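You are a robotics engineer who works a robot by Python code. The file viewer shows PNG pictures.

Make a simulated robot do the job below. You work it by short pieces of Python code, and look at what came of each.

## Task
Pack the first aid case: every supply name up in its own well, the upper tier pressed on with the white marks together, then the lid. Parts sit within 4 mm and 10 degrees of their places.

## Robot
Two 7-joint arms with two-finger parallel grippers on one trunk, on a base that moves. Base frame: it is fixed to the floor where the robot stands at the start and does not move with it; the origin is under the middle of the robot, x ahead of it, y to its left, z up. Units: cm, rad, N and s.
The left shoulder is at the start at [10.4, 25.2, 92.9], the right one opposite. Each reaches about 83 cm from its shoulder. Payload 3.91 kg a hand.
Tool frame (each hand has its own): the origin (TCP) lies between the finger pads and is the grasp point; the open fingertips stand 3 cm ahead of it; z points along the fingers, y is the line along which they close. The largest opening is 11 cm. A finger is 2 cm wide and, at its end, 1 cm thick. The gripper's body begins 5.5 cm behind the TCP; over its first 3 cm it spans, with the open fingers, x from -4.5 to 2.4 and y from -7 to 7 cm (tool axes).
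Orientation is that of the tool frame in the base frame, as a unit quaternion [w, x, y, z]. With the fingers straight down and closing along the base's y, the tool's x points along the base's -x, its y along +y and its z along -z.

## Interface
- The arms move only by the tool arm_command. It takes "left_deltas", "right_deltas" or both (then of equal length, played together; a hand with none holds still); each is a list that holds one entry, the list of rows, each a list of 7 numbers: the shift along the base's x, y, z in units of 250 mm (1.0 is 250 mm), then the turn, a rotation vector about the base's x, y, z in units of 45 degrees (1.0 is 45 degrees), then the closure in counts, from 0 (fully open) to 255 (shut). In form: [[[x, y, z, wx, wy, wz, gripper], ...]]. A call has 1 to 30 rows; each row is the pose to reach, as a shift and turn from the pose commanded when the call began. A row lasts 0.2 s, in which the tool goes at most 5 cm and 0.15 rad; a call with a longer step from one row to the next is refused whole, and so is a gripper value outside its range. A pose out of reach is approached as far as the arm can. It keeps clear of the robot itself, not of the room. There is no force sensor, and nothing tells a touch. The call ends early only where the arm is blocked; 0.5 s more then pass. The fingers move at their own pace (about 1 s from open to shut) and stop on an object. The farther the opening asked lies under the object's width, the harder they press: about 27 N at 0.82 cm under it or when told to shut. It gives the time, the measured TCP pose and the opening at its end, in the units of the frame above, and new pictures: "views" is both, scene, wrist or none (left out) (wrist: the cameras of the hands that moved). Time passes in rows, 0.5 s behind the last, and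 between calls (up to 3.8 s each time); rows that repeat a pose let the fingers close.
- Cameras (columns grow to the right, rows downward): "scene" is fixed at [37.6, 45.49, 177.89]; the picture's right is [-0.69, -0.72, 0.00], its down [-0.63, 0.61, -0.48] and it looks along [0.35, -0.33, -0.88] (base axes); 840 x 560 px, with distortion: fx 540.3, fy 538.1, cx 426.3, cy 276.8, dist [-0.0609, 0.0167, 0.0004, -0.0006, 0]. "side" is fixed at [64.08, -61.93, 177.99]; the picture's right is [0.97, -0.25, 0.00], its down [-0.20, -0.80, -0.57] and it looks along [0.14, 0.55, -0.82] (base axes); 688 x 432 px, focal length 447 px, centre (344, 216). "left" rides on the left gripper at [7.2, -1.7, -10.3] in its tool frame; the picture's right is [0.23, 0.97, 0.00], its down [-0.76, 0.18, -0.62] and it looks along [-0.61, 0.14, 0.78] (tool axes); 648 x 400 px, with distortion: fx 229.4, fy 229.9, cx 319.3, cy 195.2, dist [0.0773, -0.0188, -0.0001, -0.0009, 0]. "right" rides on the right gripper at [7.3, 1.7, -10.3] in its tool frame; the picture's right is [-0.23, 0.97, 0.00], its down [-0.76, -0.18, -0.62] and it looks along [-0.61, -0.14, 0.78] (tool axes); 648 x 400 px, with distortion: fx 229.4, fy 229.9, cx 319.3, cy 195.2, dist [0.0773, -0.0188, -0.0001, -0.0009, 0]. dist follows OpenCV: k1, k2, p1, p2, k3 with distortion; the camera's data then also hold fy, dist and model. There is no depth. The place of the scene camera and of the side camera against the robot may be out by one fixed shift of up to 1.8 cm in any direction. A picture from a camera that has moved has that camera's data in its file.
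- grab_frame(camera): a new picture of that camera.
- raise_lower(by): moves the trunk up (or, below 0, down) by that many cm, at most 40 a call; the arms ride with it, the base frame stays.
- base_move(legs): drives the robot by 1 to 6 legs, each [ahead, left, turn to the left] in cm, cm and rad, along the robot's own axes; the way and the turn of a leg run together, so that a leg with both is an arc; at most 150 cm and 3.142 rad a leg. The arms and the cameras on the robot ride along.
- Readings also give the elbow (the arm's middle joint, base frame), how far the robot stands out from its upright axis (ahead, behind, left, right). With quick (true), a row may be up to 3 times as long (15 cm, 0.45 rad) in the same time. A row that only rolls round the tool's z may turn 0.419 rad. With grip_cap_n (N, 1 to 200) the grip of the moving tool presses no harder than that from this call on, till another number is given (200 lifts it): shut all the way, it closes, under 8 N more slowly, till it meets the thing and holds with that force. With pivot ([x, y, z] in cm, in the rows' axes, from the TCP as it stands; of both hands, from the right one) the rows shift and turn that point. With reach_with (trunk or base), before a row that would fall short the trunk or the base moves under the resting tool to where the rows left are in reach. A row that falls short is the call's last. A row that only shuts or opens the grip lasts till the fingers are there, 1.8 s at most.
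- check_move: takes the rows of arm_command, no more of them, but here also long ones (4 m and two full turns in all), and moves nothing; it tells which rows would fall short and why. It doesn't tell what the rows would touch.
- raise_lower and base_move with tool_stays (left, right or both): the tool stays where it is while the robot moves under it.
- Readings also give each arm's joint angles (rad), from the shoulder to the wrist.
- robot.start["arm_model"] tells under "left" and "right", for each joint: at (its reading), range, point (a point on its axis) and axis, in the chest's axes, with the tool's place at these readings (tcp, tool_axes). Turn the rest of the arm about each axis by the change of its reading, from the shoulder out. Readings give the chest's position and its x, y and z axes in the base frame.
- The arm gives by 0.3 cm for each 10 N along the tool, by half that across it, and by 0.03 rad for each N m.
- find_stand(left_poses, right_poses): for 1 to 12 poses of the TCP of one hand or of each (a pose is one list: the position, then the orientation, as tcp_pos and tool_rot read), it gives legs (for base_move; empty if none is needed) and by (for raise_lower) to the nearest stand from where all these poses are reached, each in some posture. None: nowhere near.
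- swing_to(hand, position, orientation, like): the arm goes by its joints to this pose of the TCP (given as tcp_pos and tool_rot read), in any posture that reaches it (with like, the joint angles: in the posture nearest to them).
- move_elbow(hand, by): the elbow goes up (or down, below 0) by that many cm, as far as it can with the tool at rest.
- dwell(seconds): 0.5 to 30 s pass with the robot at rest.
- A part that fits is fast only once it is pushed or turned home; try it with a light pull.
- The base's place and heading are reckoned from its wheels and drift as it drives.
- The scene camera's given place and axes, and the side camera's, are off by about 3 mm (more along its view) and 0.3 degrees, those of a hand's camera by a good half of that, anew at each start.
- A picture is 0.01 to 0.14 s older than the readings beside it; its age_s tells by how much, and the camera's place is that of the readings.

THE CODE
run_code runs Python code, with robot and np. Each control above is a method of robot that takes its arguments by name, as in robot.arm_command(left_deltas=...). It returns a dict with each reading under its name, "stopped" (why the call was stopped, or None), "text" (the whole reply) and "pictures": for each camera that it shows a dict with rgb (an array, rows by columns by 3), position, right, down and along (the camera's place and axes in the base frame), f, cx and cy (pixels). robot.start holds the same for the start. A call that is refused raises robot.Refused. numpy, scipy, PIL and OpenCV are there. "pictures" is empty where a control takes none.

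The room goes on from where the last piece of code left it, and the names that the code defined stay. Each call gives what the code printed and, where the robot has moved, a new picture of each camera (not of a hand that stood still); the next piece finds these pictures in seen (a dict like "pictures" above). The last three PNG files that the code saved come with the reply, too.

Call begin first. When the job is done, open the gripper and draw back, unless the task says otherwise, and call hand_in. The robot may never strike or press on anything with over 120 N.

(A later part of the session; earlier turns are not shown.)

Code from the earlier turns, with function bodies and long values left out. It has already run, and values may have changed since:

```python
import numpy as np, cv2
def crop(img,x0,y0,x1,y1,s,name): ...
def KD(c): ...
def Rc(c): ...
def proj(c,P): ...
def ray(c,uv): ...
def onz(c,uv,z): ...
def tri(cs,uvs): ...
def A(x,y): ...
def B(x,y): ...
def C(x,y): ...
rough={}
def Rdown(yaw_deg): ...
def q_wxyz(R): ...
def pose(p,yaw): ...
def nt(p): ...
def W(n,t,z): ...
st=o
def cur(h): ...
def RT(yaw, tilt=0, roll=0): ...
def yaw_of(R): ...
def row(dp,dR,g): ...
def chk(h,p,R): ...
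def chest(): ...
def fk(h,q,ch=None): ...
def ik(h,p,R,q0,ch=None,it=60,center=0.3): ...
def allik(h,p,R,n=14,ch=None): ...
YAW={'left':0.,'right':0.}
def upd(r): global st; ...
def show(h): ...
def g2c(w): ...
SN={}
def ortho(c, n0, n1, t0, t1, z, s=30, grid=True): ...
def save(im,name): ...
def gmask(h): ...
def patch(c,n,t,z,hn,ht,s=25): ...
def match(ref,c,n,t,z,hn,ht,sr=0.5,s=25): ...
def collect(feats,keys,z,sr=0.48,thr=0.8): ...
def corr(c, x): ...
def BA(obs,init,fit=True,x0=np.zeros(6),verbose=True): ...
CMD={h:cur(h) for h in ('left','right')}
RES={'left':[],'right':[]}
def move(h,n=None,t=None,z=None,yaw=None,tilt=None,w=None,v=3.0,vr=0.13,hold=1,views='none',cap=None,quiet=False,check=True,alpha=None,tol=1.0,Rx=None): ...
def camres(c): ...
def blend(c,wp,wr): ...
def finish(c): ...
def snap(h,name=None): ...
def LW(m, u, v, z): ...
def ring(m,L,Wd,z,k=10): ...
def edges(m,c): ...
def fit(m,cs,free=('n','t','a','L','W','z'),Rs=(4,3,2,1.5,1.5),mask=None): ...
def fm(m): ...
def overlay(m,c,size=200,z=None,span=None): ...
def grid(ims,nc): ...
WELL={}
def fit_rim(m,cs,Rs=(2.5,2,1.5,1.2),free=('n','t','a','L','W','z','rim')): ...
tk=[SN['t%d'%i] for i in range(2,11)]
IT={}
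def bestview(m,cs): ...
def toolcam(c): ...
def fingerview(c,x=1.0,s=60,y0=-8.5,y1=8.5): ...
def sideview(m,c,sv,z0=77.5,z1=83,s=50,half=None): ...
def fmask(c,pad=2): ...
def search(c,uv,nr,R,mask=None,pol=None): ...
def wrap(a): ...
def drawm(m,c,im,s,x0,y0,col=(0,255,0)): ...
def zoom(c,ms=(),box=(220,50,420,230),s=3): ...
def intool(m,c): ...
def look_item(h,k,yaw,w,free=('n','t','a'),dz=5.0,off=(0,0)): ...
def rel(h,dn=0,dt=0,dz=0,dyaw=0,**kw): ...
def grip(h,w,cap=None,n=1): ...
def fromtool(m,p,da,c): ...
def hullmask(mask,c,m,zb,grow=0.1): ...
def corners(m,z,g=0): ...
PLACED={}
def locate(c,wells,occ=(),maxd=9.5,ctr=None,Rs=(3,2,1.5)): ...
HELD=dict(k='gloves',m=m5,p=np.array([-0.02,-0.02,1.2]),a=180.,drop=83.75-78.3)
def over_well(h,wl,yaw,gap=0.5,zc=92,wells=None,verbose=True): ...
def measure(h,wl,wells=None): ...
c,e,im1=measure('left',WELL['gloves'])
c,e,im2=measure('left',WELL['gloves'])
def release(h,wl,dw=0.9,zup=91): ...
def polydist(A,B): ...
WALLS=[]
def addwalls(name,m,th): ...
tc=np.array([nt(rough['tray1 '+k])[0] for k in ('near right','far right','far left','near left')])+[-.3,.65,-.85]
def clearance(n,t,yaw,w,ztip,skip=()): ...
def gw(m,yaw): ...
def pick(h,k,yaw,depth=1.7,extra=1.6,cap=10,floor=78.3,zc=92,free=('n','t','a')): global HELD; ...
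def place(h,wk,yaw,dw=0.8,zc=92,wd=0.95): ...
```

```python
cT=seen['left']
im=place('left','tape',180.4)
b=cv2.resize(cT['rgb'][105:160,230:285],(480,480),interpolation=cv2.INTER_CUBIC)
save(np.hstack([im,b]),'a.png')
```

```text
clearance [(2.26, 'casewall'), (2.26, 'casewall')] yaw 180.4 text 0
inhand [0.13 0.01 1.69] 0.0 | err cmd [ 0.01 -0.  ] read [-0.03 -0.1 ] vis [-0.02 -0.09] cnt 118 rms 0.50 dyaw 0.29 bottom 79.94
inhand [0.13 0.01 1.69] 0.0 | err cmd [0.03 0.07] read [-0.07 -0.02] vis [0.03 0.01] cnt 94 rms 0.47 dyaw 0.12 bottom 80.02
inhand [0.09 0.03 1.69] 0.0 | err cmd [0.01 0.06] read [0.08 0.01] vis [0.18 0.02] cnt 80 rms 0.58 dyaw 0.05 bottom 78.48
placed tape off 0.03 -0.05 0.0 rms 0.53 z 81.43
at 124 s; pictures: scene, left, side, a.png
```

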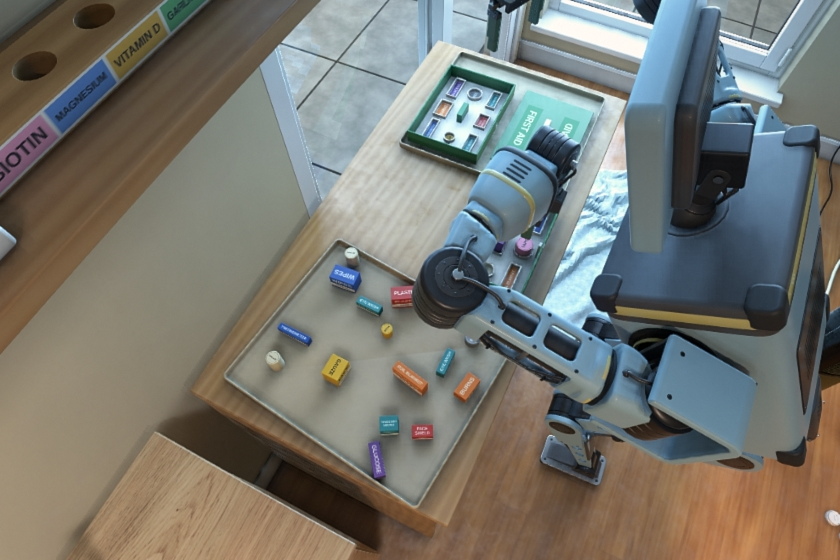

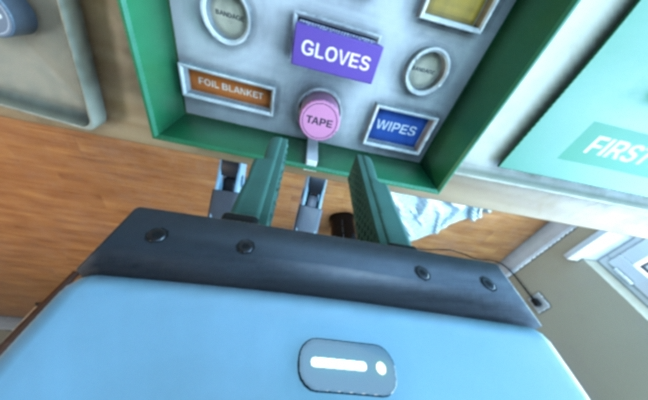

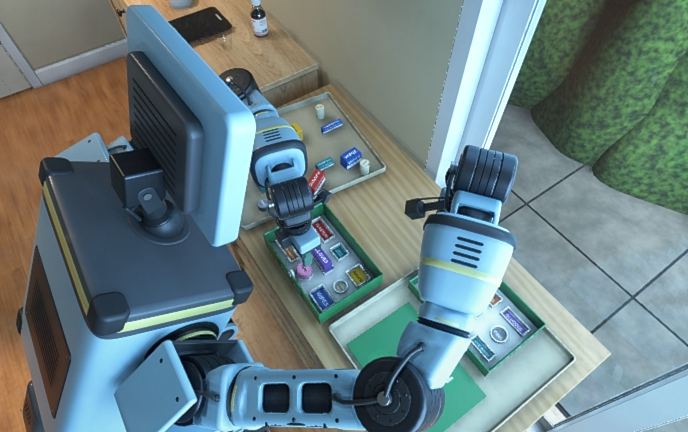

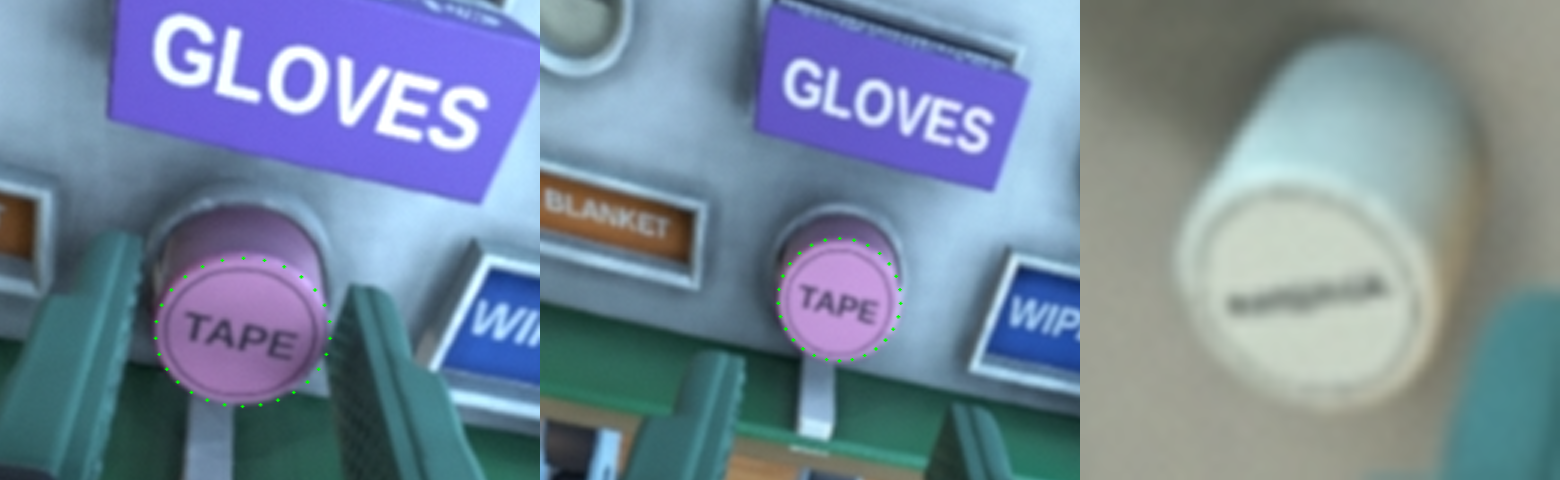

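```python
move('left',63,-10,92,yaw=120,w=11,quiet=True)
vs=[]
for i,(n,t,z,yaw) in enumerate([(65,7,89,100),(65,16,89,100),(63,14,89,180),(69,15,89,10),(69,4,89,10)]):
    move('left',n,t,z,yaw=yaw,hold=2,quiet=True); vs.append(snap('left','u%d'%i))
IT['foil'].update(t=4.35,z=82.4); IT['tria'].update(W=2.6,z=81.7); IT['gluc'].update(z=80.45,n=65.95,t=19.75)
ims=[]
for k in ('foil','tria','gluc','face','burns'):
    m=fit(IT[k],vs+tk,free=('n','t','a','z'),Rs=(3,3,2)); IT[k]=fit(m,vs+tk,Rs=(2,1.5,1.5)); print(k,fm(IT[k]))
    ims+=[overlay(IT[k],c,170) for c in vs]
save(grid(ims,5),'a.png')
```

```text
foil n=67.46 t=4.46 a=-101.29 L=6.96 W=1.71 z=82.50 rms=0.48 cnt=401.00
tria n=66.85 t=13.84 a=119.76 L=3.27 W=2.66 z=82.08 rms=0.48 cnt=448.00
gluc n=66.14 t=20.00 a=-140.64 L=6.06 W=1.88 z=80.29 rms=0.45 cnt=472.00
face n=61.11 t=12.10 a=-62.87 L=3.77 W=2.17 z=80.45 rms=0.46 cnt=422.00
burns n=57.35 t=1.12 a=-10.29 L=4.74 W=2.66 z=80.41 rms=0.44 cnt=151.00
at 142 s; pictures: scene, left, side, a.png
```

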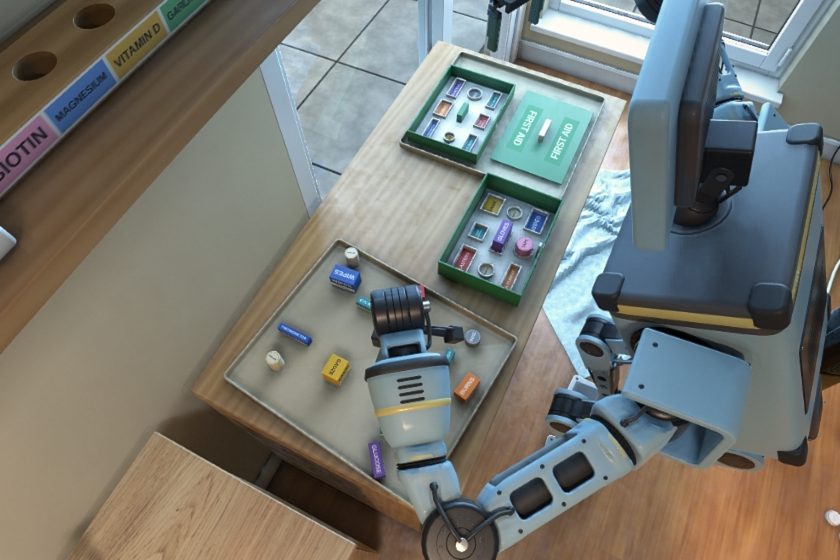

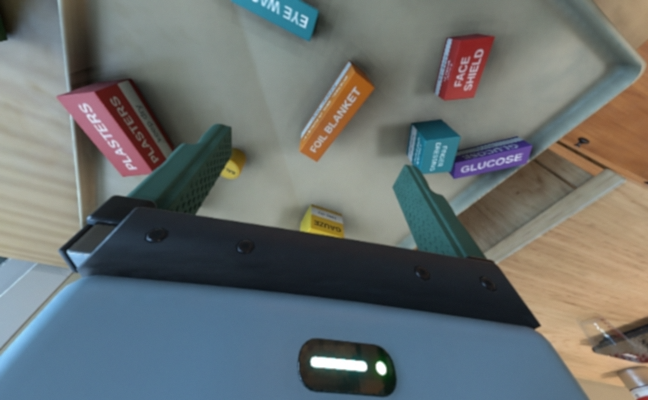

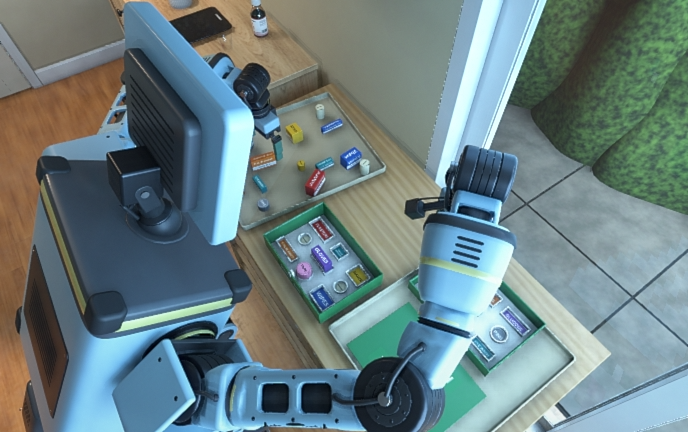

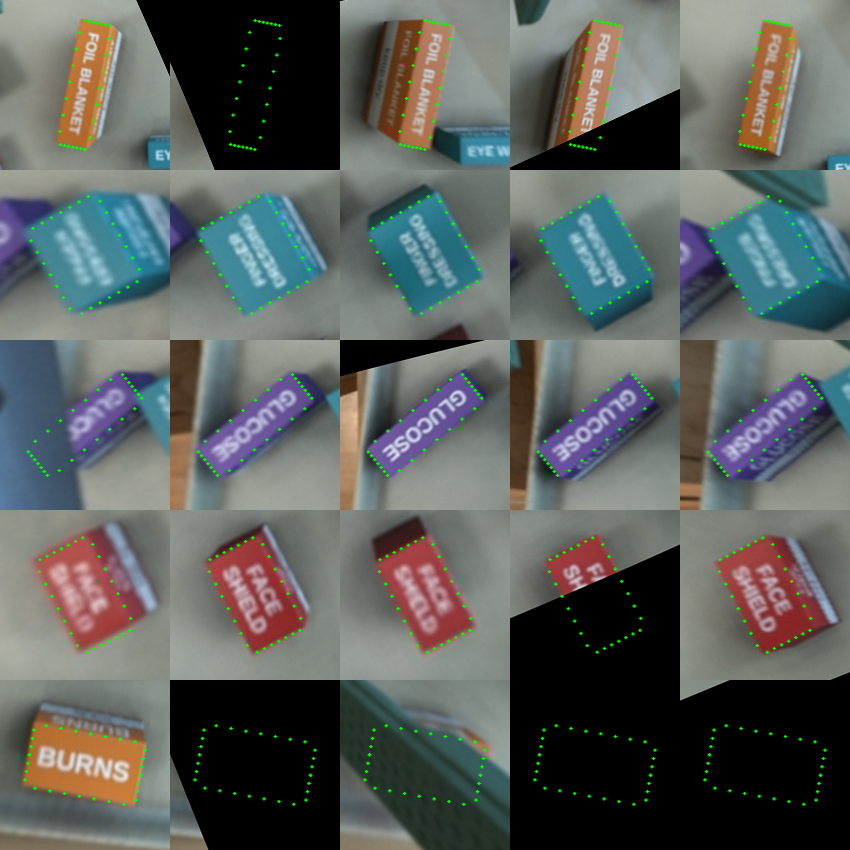

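```python
a=pick('left','tria',119.8,depth=1.6); b=place('left','fing',0.4)
def show2(a,b,name='a.png'):
    im=np.hstack([a[:450],b[:450]]); save(cv2.resize(im,None,fx=.62,fy=.62,interpolation=cv2.INTER_AREA),name)
show2(a,b)
```

```text
clearance [(0.56, 'face'), (1.6, 'gluc')]
look [-0.    0.18] 0.1 rms 0.33 45
at grip [ 0.01 -0.05  1.39] -0.4
held tria width 3.25 3.25 expected 3.27 [0.04 0.04 1.4 ] 1.9 rms 0.39 20
clearance [(2.26, 'casewall'), (2.26, 'casewall')] yaw 0.4 text 0
inhand [ 0.06 -0.    1.4 ] 0.41 | err cmd [-0.01 -0.02] read [-0.05 -0.1 ] vis [-0.08  0.02] cnt 94 rms 0.37 dyaw 0.17 bottom 79.89
inhand [ 0.06 -0.01  1.4 ] 0.37 | err cmd [ 0.06 -0.03] read [0.06 0.06] vis [0.04 0.04] cnt 94 rms 0.32 dyaw 0.23 bottom 80.06
inhand [ 0.06 -0.01  1.4 ] 0.34 | err cmd [ 0.04 -0.06] read [-0.01 -0.07] vis [-0.02 -0.03] cnt 82 rms 0.33 dyaw 0.10 bottom 78.55
placed tria off 0.02 0.05 0.6 rms 0.44 z 82.33
at 165 s; pictures: scene, left, side, a.png
```

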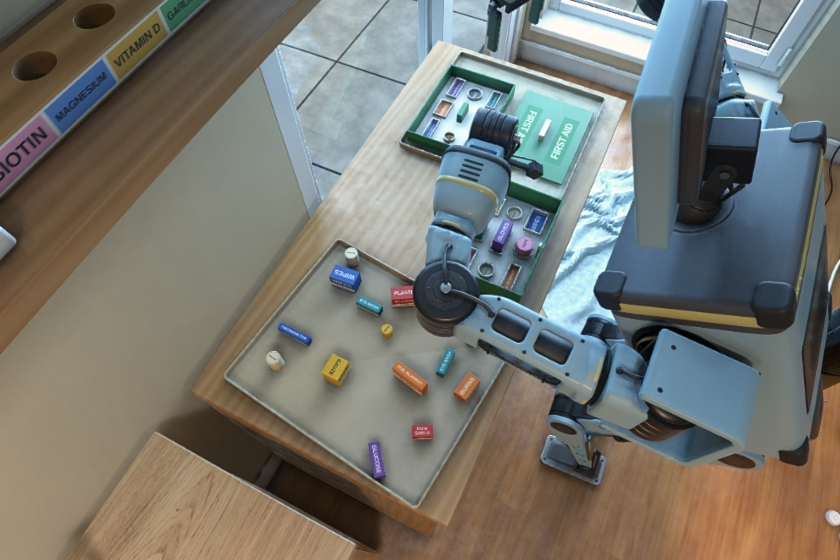

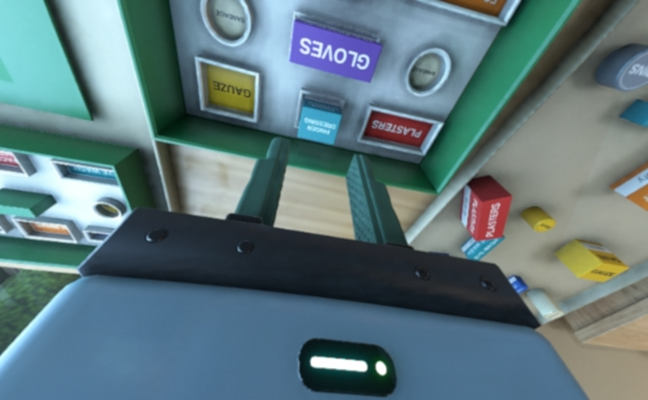

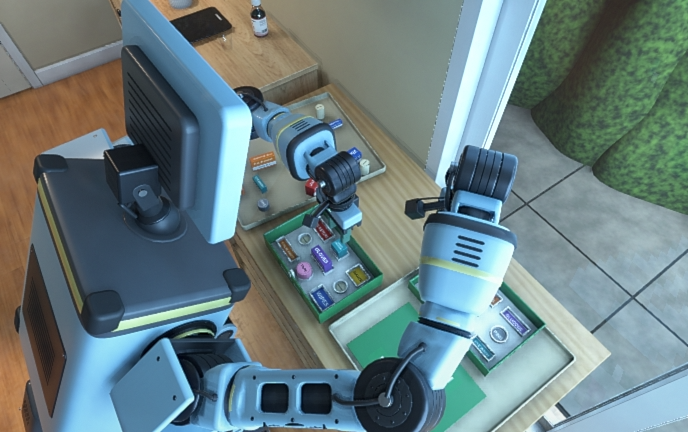

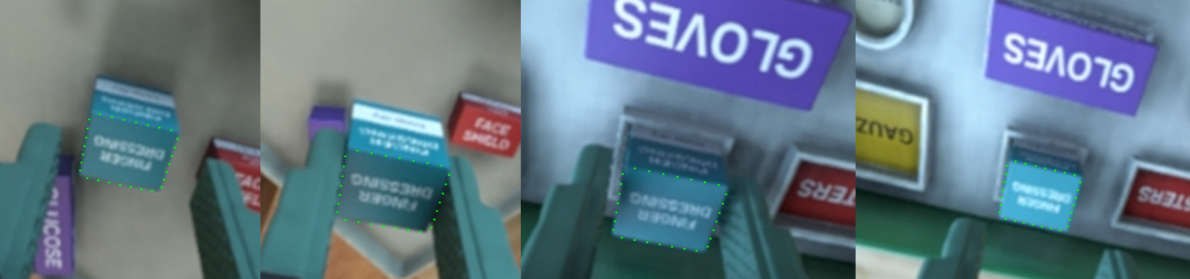

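```python
def small(a,b): return cv2.resize(np.hstack([a[:450],b[:450]]),None,fx=.62,fy=.62,interpolation=cv2.INTER_AREA)
out=[]
a=pick('left','foil',-11.3,depth=1.7); b=place('left','foil',90.4); out.append(small(a,b)); save(np.vstack(out),'a.png')
a=pick('left','plast',30.75,depth=1.45); b=place('left','plast',90.4,dw=0.7); out.append(small(a,b)); save(np.vstack(out),'a.png')
```

```text
clearance [(8.01, 'balm'), (9.95, 'balm')]
look [ 0.01 -0.07] 0.1 rms 0.31 45
at grip [ 0.01 -0.11  1.41] -90.1
held foil width 1.75 1.75 expected 1.71 [ 0.06 -0.    1.39] -89.7 rms 0.43 28
clearance [(0.51, 'casewall'), (1.0, 'casewall')] yaw 90.4 text 0
inhand [0.   0.02 1.39] -0.11 | err cmd [-0.04  0.03] read [-0.08  0.07] vis [-0.1   0.03] cnt 56 rms 0.28 dyaw -0.20 bottom 80.07
inhand [0.   0.02 1.39] -0.12 | err cmd [0.04 0.  ] read [ 0.13 -0.06] vis [ 0.02 -0.05] cnt 59 rms 0.31 dyaw -0.23 bottom 79.93
inhand [ 0.09 -0.    1.39] 0.31 | err cmd [0.03 0.03] read [0.11 0.02] vis [ 0.07 -0.02] cnt 46 rms 0.26 dyaw -0.19 bottom 78.71
placed foil off -0.09 -0.03 0.4 rms 0.42 z 82.75
clearance [(4.03, 'balm'), (6.31, 'casewall')]
look [ 0.01 -0.02] 0.5 rms 0.31 45
at grip [-0.04  0.13  1.62] -90.3
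held plast width 2.75 2.75 expected 2.76 [-0.04 -0.02  1.62] -90.0 rms 0.13 30
clearance [(0.06, 'casewall'), (0.55, 'casewall')] yaw 90.4 text 0
Traceback (most recent call last):
  File "code32", line 5, in <module>
    a=pick('left','plast',30.75,depth=1.45); b=place('left','plast',90.4,dw=0.7); out.append(small(a,b)); save(np.vstack(out),'a.png')
                                               ~~~~~^^^^^^^^^^^^^^^^^^^^^^^^^^^^
  File "code28", line 59, in place
    assert not cl or cl[0][0]>0.2
           ^^^^^^^^^^^^^^^^^^^^^^
AssertionError
at 198 s; pictures: scene, left, side, a.png
```

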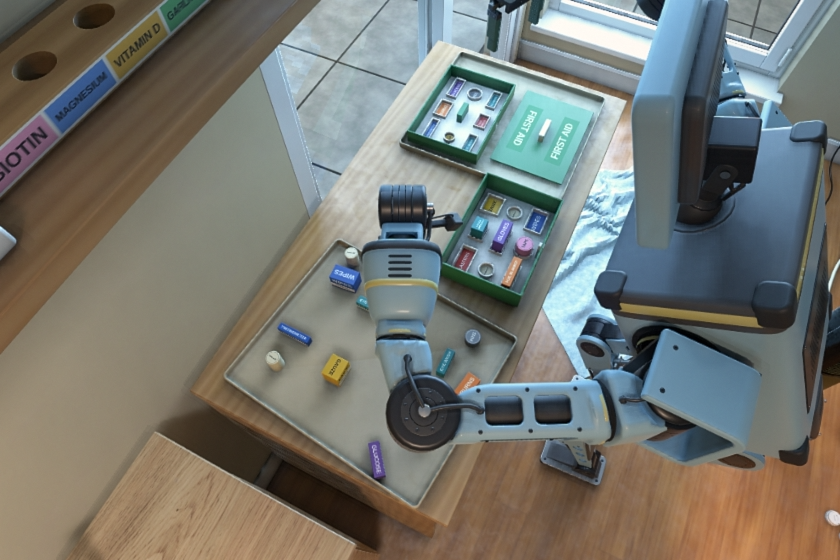

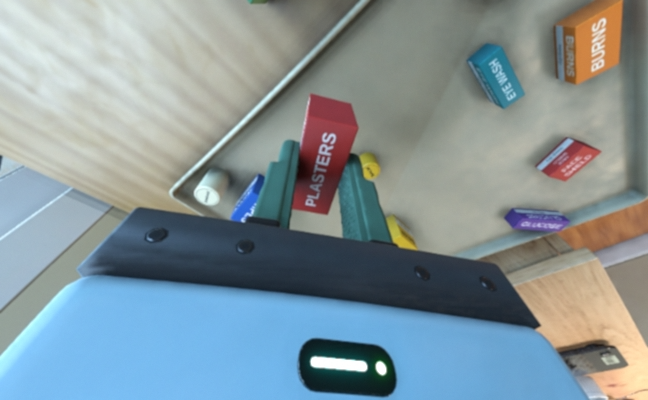

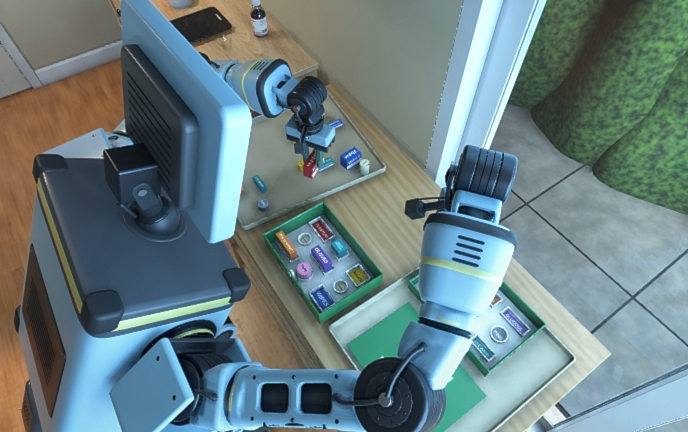

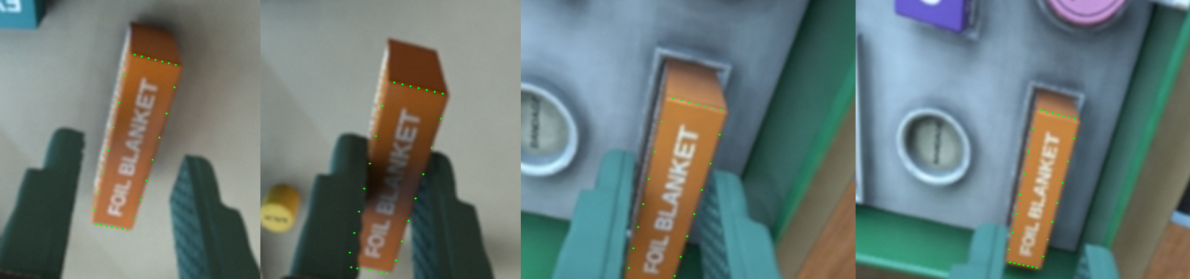

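```python
def clearance(n,t,yaw,w,ztip,skip=()):
    obs=[(k,m) for k,m in IT.items() if k not in PLACED and k not in skip]+[(k,m) for k,m in PLACED.items() if k not in skip]+WALLS
    out=[]; R=RT(yaw)
    for sg in (1,-1):
        for zb,th in ((ztip,0.98),(ztip+2.75,1.47)):
            F=nt(W(n,t,0)+R.apply([(1,sg*w/2,0),(1,sg*(w/2+th),0),(-1,sg*(w/2+th),0),(-1,sg*w/2,0)]))[:,:2]
            for k,m in obs:
                if m['z']>zb-0.2 and np.hypot(m['n']-n,m['t']-t)<10+max(m['L'],m['W'])/2: out.append((round(polydist(F,nt(corners(m,0))[:,:2]),2),k))
    return sorted(out)[:2]
out=[]
b=place('left','plast',90.4,dw=0.6,wd=0.88); out.append(small(a,b)); save(np.vstack(out),'a.png')
a=pick('left','gauze',-0.9,depth=1.4); b=place('left','gauze',180.4,dw=0.7); out.append(small(a,b)); save(np.vstack(out),'a.png')
```

```text
clearance [(0.6, 'casewall'), (3.17, 'casewall')] yaw 90.4 text 0
inhand [-0.12  0.02  1.62] 0.07 | err cmd [ 0.05 -0.01] read [0.17 0.04] vis [0.14 0.  ] cnt 47 rms 0.27 dyaw -0.26 bottom 80.00
inhand [-0.12  0.02  1.62] 0.03 | err cmd [-0.06 -0.02] read [-0.16  0.01] vis [-0.05 -0.  ] cnt 48 rms 0.25 dyaw -0.19 bottom 79.99
inhand [-0.12  0.02  1.62] 0.01 | err cmd [-0.03 -0.02] read [-0.09  0.  ] vis [ 0.   -0.08] cnt 37 rms 0.36 dyaw -0.19 bottom 78.61
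placed plast off 0.08 -0.10 0.1 rms 0.41 z 82.47
clearance []
look [ 0.04 -0.1 ] 0.4 rms 0.12 50
at grip [-0.02 -0.04  1.64] -179.4
held gauze width 4.15 4.15 expected 4.18 [-0.04  0.    1.66] 179.1 rms 0.30 24
clearance [(0.77, 'casewall'), (2.26, 'casewall')] yaw 180.4 text 0
inhand [-0.02  0.01  1.66] -0.75 | err cmd [-0.02 -0.02] read [-0.11  0.02] vis [0.02 0.02] cnt 32 rms 0.29 dyaw -0.09 bottom 79.97
inhand [-0.01 -0.05  1.66] 0.22 | err cmd [-0.04 -0.03] read [-0.05  0.04] vis [0.09 0.03] cnt 30 rms 0.46 dyaw -0.09 bottom 78.47
placed gauze off 0.11 -0.05 0.8 rms 0.47 z 82.48
at 232 s; pictures: scene, left, side, a.png
```

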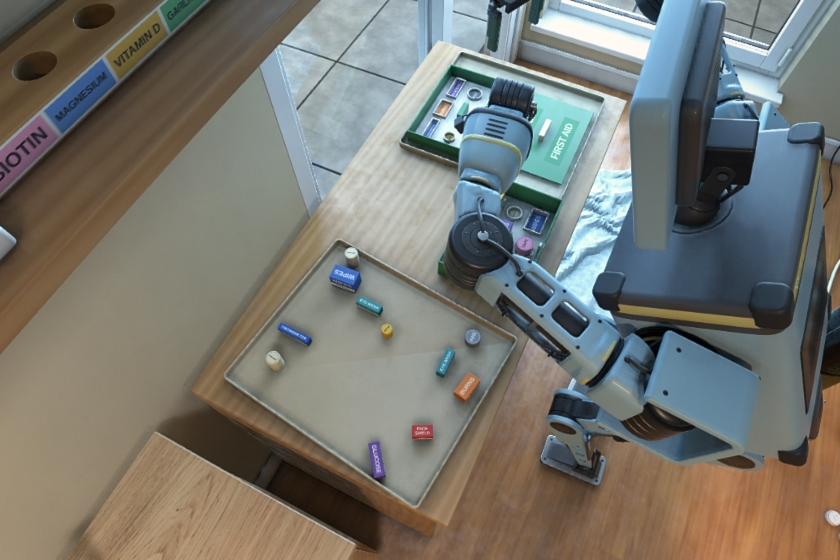

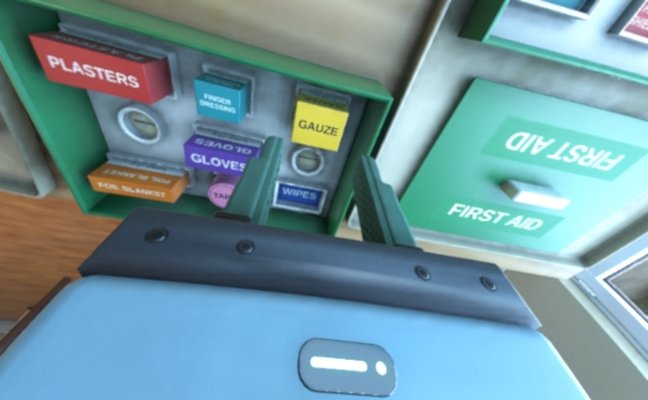

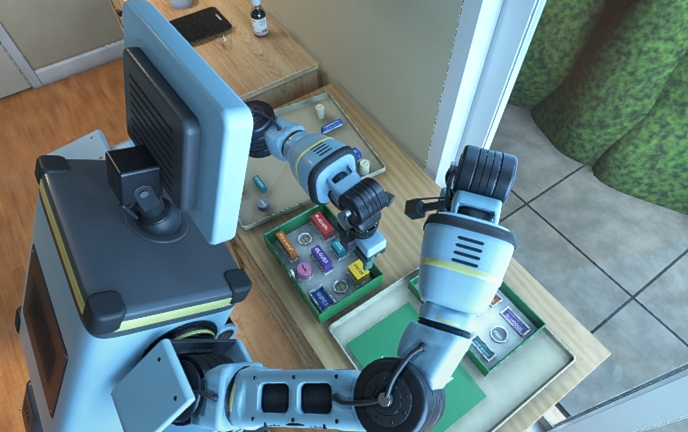

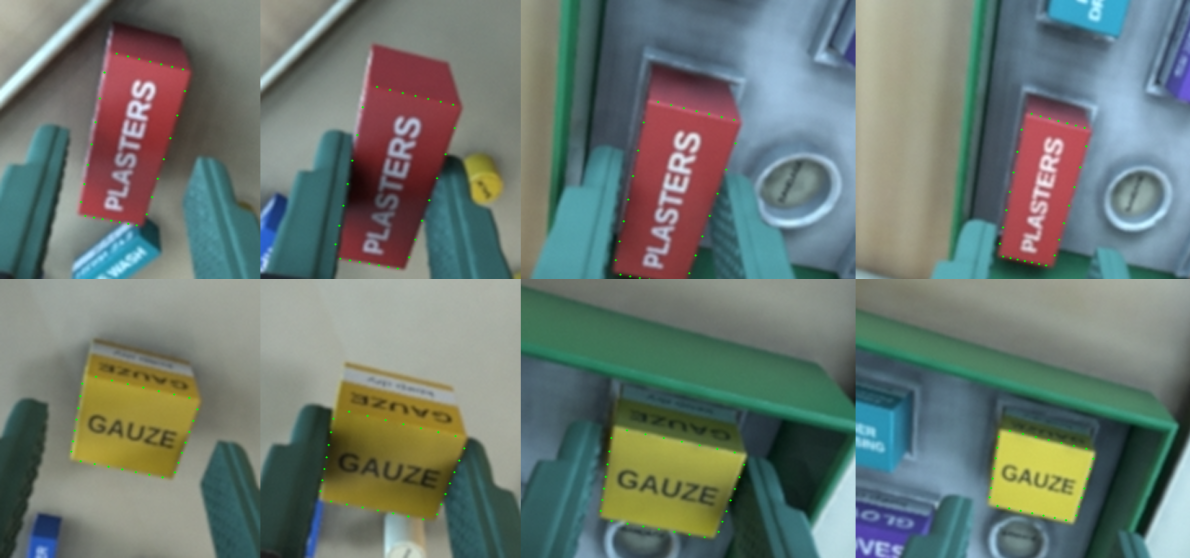

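```python
IT['band1']['a']=108.
a=pick('left','band1',108,depth=1.4)
c=snap('left'); mi=fromtool(HELD['m'],HELD['p'],HELD['a'],c)
def facepic(m,c,z=None,half=1.6,s=100,a=None):
    m=dict(m); 
    if a is not None: m['a']=a
    us=-half+np.arange(int(2*half*s))/s; U,V=np.meshgrid(us,-us)
    uv=proj(c,LW(m,U.ravel(),V.ravel(),m['z'] if z is None else z)).reshape(*U.shape,2).astype(np.float32)
    im=cv2.remap(c['rgb'],uv[...,0],uv[...,1],cv2.INTER_LANCZOS4).astype(np.float32)
    im=im+1.2*(im-cv2.GaussianBlur(im,(0,0),6)); return np.clip(im,0,255).astype(np.uint8)
save(np.hstack([facepic(mi,c),facepic(mi,c,a=mi['a']+180),facepic(WELL['bandL'],SN['c90l'],78.55),facepic(WELL['bandR'],SN['c180r'],78.55)]),'a.png')
```

```text
clearance [(1.99, 'wipes'), (2.99, 'wipes')]
look [ 0.03 -0.09] 0.0 rms 0.32 44
at grip [-0.21  0.03  1.9 ] -0.1
held band1 width 2.6 2.6 expected 2.66 [-0.05 -0.07  1.85] 0.0 rms 0.63 22
at 243 s; pictures: scene, left, side, a.png
```

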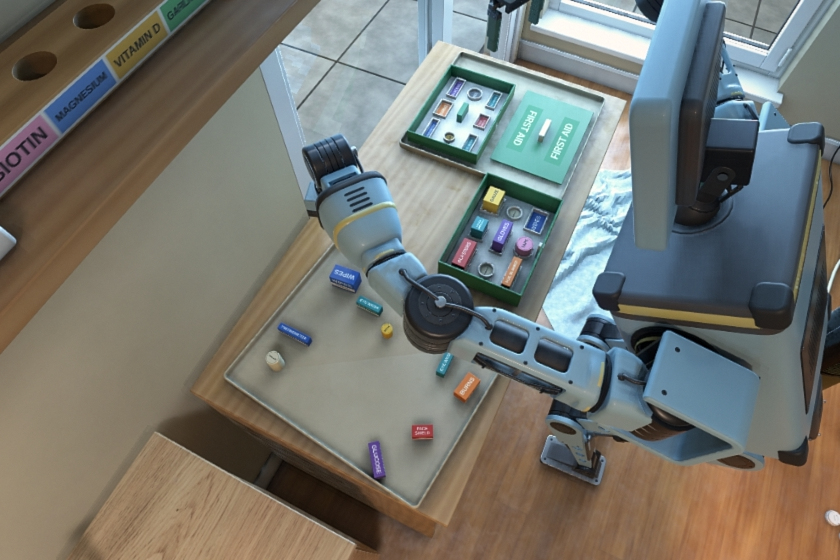

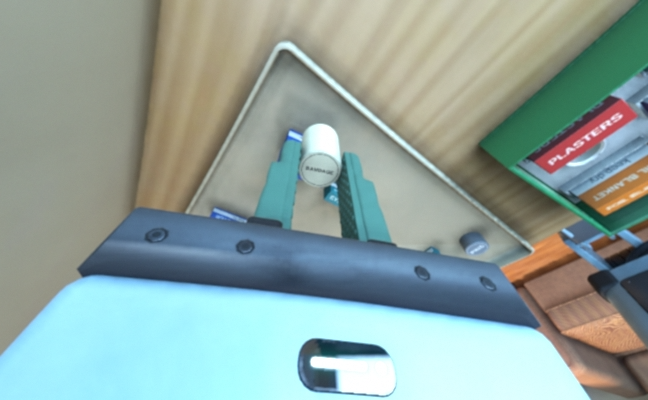

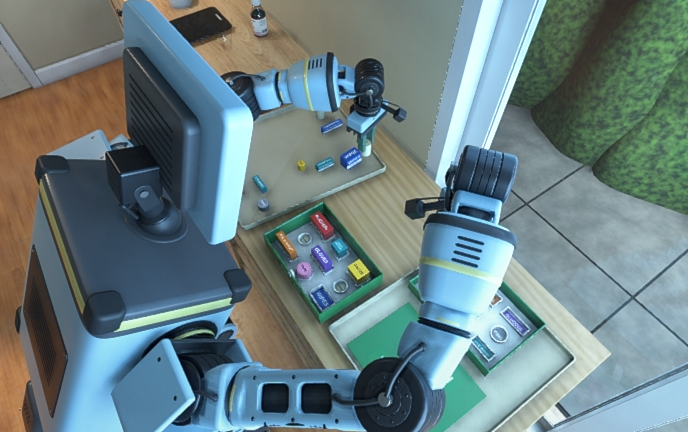

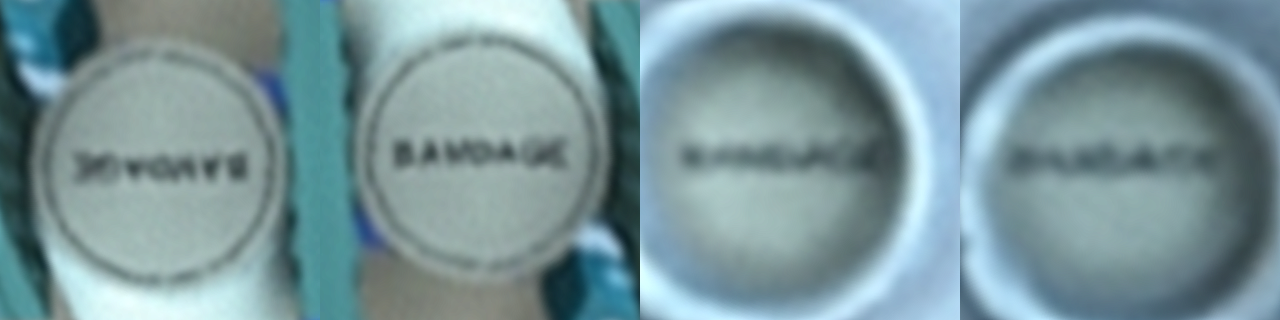

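```python
HELD['a']=180.; HELD['p'][0]=0.0
out=[]
b=place('left','bandR',180.4,dw=0.7); out.append(small(a,b)); save(np.vstack(out),'a.png')
a=pick('left','wipes',185.1,depth=1.25); b=place('left','wipes',90.4,dw=0.55,wd=0.88); out.append(small(a,b)); save(np.vstack(out),'a.png')
```

```text
clearance [(1.54, 'casewall'), (2.42, 'gloves')] yaw 180.4 text 0
inhand [-0.02 -0.11  1.85] 0.0 | err cmd [-0. -0.] read [-0.03  0.03] vis [ 0.06 -0.06] cnt 29 rms 0.33 dyaw 0.36 bottom 79.95
inhand [0.11 0.02 1.85] 0.0 | err cmd [-0.03  0.04] read [ 0.04 -0.  ] vis [ 0.05 -0.04] cnt 15 rms 0.33 dyaw -0.18 bottom 78.59
placed band1 off 0.05 -0.04 0.0 rms 0.47 z 82.4
clearance []
look [0.02 0.03] 0.2 rms 0.15 45
at grip [0.02 0.03 1.79] -90.2
held wipes width 3.17 3.17 expected 3.18 [ 0.02 -0.01  1.81] -89.1 rms 0.29 29
clearance [(0.42, 'casewall'), (1.06, 'band1')] yaw 90.4 text 0
inhand [ 0.06 -0.01  1.81] 0.69 | err cmd [-0.   -0.03] read [ 0.02 -0.09] vis [-0.02 -0.09] cnt 21 rms 0.22 dyaw -0.08 bottom 79.99
inhand [ 0.06 -0.01  1.81] 0.69 | err cmd [0.02 0.04] read [0.08 0.02] vis [ 0.07 -0.03] cnt 18 rms 0.23 dyaw -0.09 bottom 80.01
inhand [ 0.05 -0.02  1.81] 0.09 | err cmd [-0.02  0.06] read [ 0.04 -0.  ] vis [-0.07 -0.03] cnt 5 rms 0.20 dyaw -0.07 bottom 78.61
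placed wipes off -0.03 -0.03 0.2 rms 0.19 z 82.23
at 277 s; pictures: scene, left, side, a.png
```

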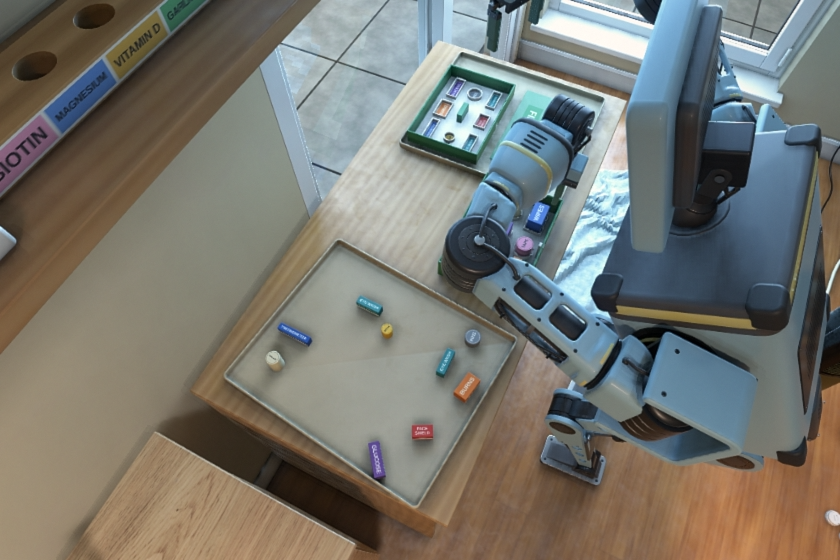

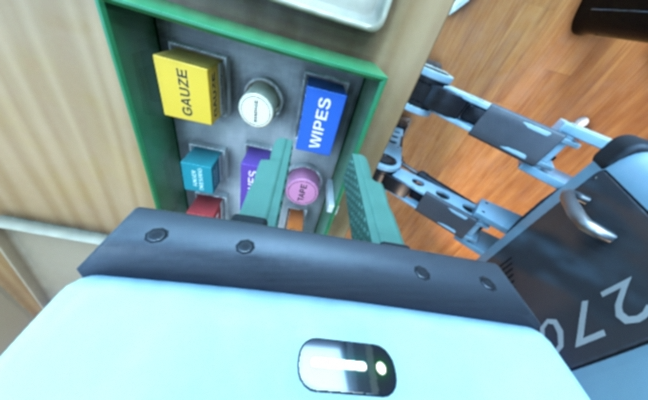

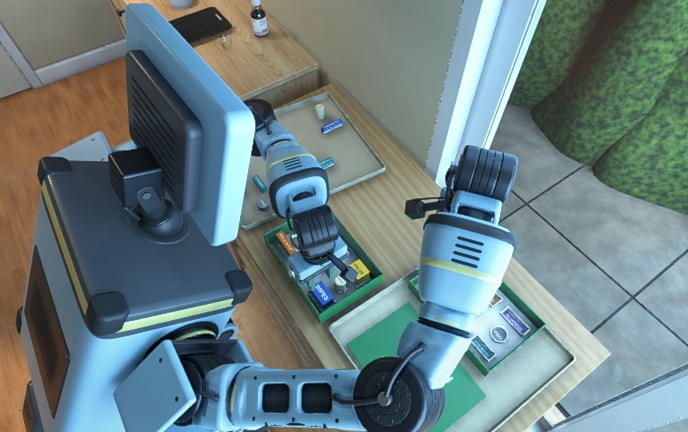

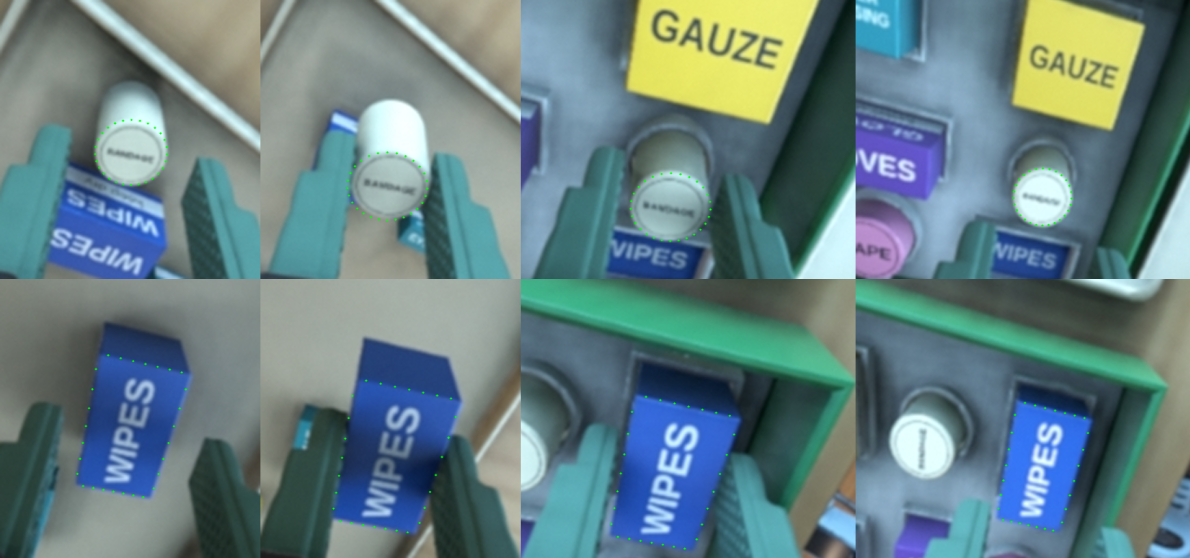

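```python
IT['band2'].update(a=85.,L=2.64,W=2.64,z=82.15)
a=pick('left','band2',85,depth=1.45,zc=91)
c=snap('left'); mi=fromtool(HELD['m'],HELD['p'],HELD['a'],c)
save(np.hstack([facepic(mi,c),facepic(mi,c,a=mi['a']+180)]),'a.png')
```

```text
clearance []
look [-0.09  0.07] 0.0 rms 0.54 50
at grip [-0.02 -0.06  1.58] -0.2
held band2 width 2.61 2.61 expected 2.64 [-0.01  0.07  1.57] 0.0 rms 0.49 23
at 288 s; pictures: scene, left, side, a.png
```

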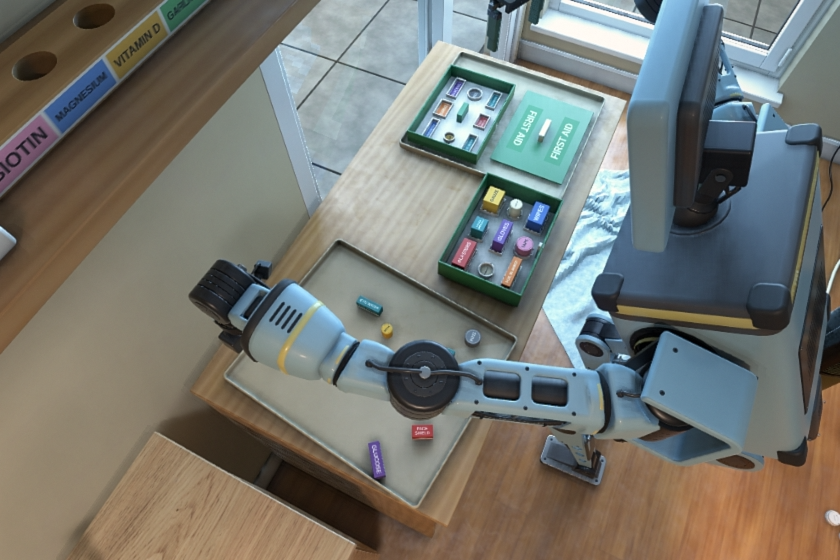

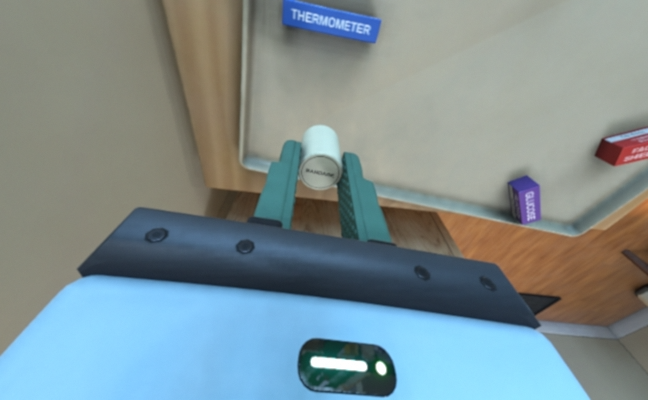

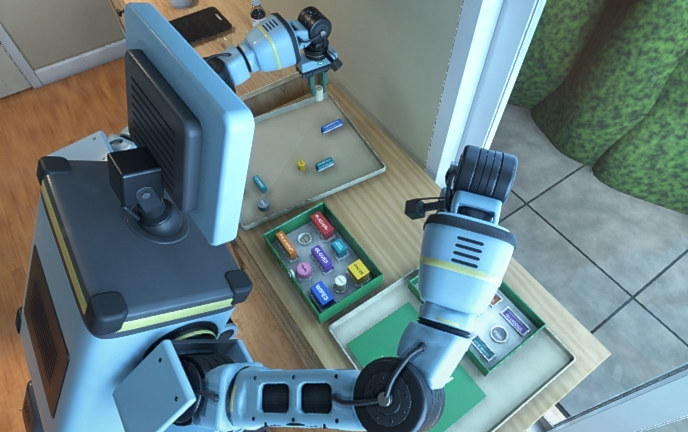

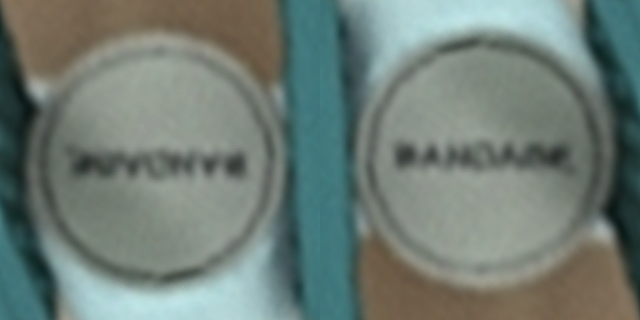

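```python
HELD['a']=180.
b=place('left','bandL',180.4,dw=0.7,zc=91.5)
move('left',66,-32.5,97,yaw=180,w=11,hold=2,quiet=True); c1=snap('left','d1')
move('left',65,-37,93,yaw=90,hold=2,quiet=True); c2=snap('left','d2')
move('left',65,-28,93,yaw=90,hold=2,quiet=True); c3=snap('left','d3')
move('left',65,-32,96,yaw=0,hold=2,quiet=True); c4=snap('left','d4')
wk={'gloves':'gloves','tape':'tape','tria':'fing','foil':'foil','plast':'plast','gauze':'gauze','band1':'bandR','wipes':'wipes','band2':'bandL'}
for k,m in PLACED.items():
    f=fit(m,[c1,c2,c3,c4],free=('n','t','a','z'),Rs=(2,1.5,1.5)); w=WELL[wk[k]]
    print(k,'off %.2f %.2f %.1f'%(f['n']-w['n'],f['t']-w['t'],f['a']-w['a']),'rise over tray %.2f'%(f['z']-IT[k]['z']),'rms %.2f'%f['rms'])
save(np.hstack([ortho(c,54,75,-46,-18,82.3,s=22) for c in (c1,c4)]),'a.png')
```

```text
clearance [(1.04, 'casewall'), (1.53, 'casewall')] yaw 180.4 text 0
inhand [-0.06 -0.12  1.57] 0.0 | err cmd [0.04 0.  ] read [0.16 0.1 ] vis [0.17 0.08] cnt 21 rms 0.34 dyaw -0.02 bottom 79.86
inhand [-0.01 -0.08  1.57] 0.0 | err cmd [-0.1  -0.06] read [ 0.04 -0.04] vis [ 0.02 -0.05] cnt 18 rms 0.38 dyaw 0.09 bottom 79.97
inhand [-0.05  0.11  1.57] 0.0 | err cmd [-0.1  -0.03] read [-0.16 -0.07] vis [-0.16 -0.07] cnt 2 rms 0.49 dyaw 0.09 bottom 78.64
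placed band2 off -0.06 -0.01 0.0 rms 0.52 z 82.4
gloves off -0.10 -0.02 -0.1 rise over tray -0.01 rms 0.42
tape off -0.01 -0.05 0.0 rise over tray 0.25 rms 0.41
tria off -0.02 0.01 0.2 rise over tray 0.09 rms 0.37
foil off -0.11 -0.02 0.2 rise over tray 0.23 rms 0.31
plast off 0.03 -0.03 0.5 rise over tray 0.28 rms 0.31
gauze off 0.00 -0.08 -0.1 rise over tray 0.14 rms 0.41
band1 off 0.01 -0.05 0.0 rise over tray 0.18 rms 0.42
wipes off -0.02 -0.15 0.1 rise over tray 0.26 rms 0.39
band2 off -0.12 -0.01 0.0 rise over tray 0.25 rms 0.50
at 311 s; pictures: scene, left, side, a.png
```

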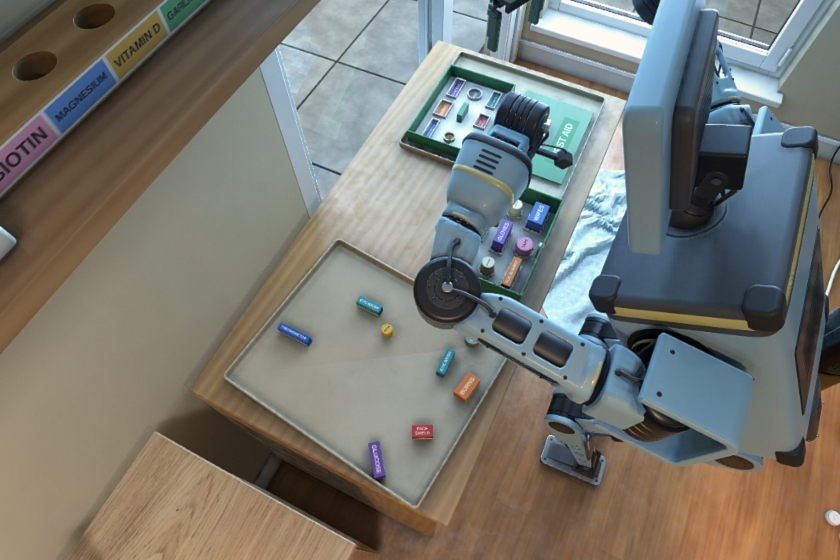

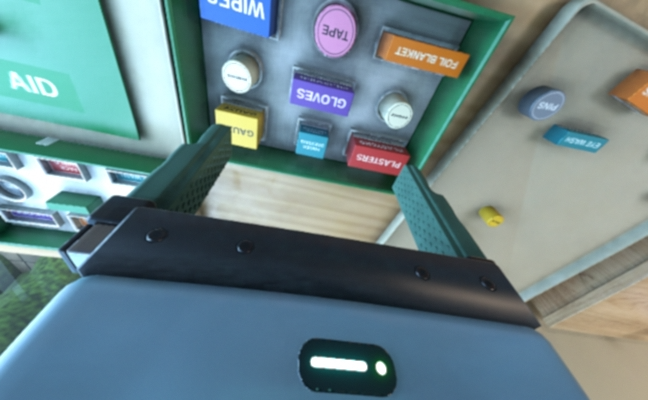

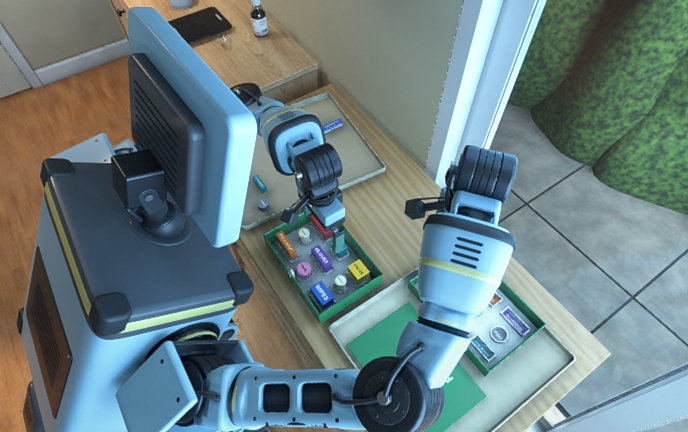

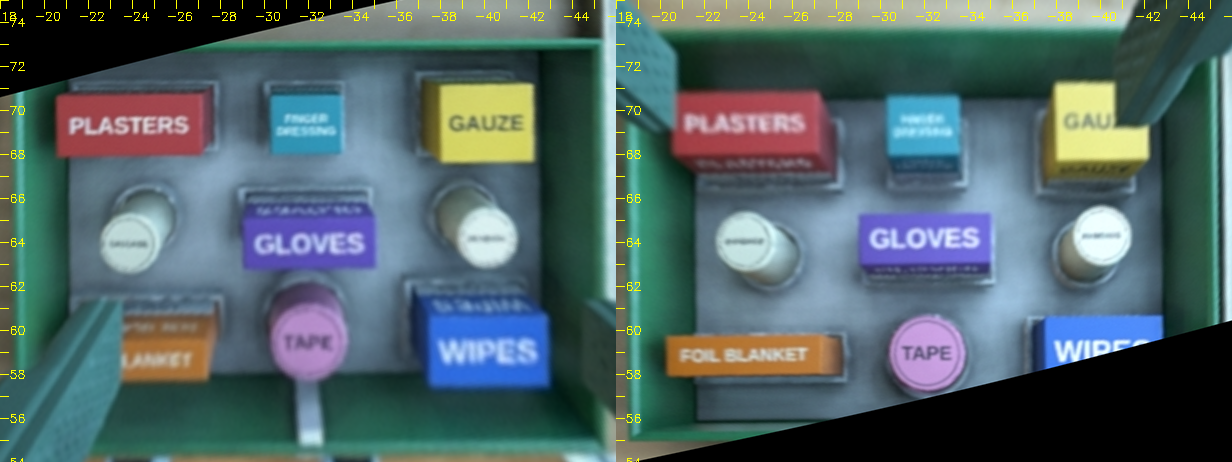

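```python
move('left',72,-2,103,yaw=60,quiet=True)
r=upd(robot.raise_lower(by=-8)); print(nt(np.array(st['chest position'])),st['robot x, y, heading'])
for h in ('left','right'): CMD[h]=cur(h); show(h)
YAW['right']=-20
ALPHA=0.3
move('right',80,-60,96,yaw=-30,hold=2); snap('right','r0')
move('right',86,-60,93,yaw=-90,hold=2); snap('right','r1')
for k in ('r0','r1'):
    c=SN[k]; print(c['tR'].inv().apply(c['rawp']-c['tp']))
save(np.hstack([ortho(SN[k],75,98,-77,-46,80,s=20) for k in ('r0','r1')]),'a.png')
```

```text
[[ 30.47 -26.73  96.23]] [29.55, -17.31, 0.326]
left ntz [71.86 -1.97 95.03] yaw 60.07 zaxis [ 0.04 -0.11] w 11.01 q [2.417, 0.843, -1.208, 1.829, -1.309, 2.009, -1.009]
right ntz [ 76.07 -57.92 104.27] yaw -20.04 zaxis [ 0.39 -0.26] w 11.01 q [2.813, 0.766, -1.581, 1.398, -1.213, 2.009, -2.1]
right cmd [ 80. -60.  96.] yaw -30.0 res [-0.2  -0.18 -0.26] [ 0.2   0.16 -0.03] w 11.01 q [2.663, 0.81, -1.623, 1.401, -1.318, 1.866, -2.011]
right cmd [ 86. -60.  93.] yaw -90.0 res [ 0.16 -0.16 -0.16] [ 0.28  0.2  -0.32] w 11.01 q [2.609, 0.651, -1.724, 1.107, -1.333, 1.77, -1.129]
[  7.3    1.75 -10.25]
[  7.33   1.46 -10.38]
at 319 s; pictures: scene, right, left, side, a.png
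```

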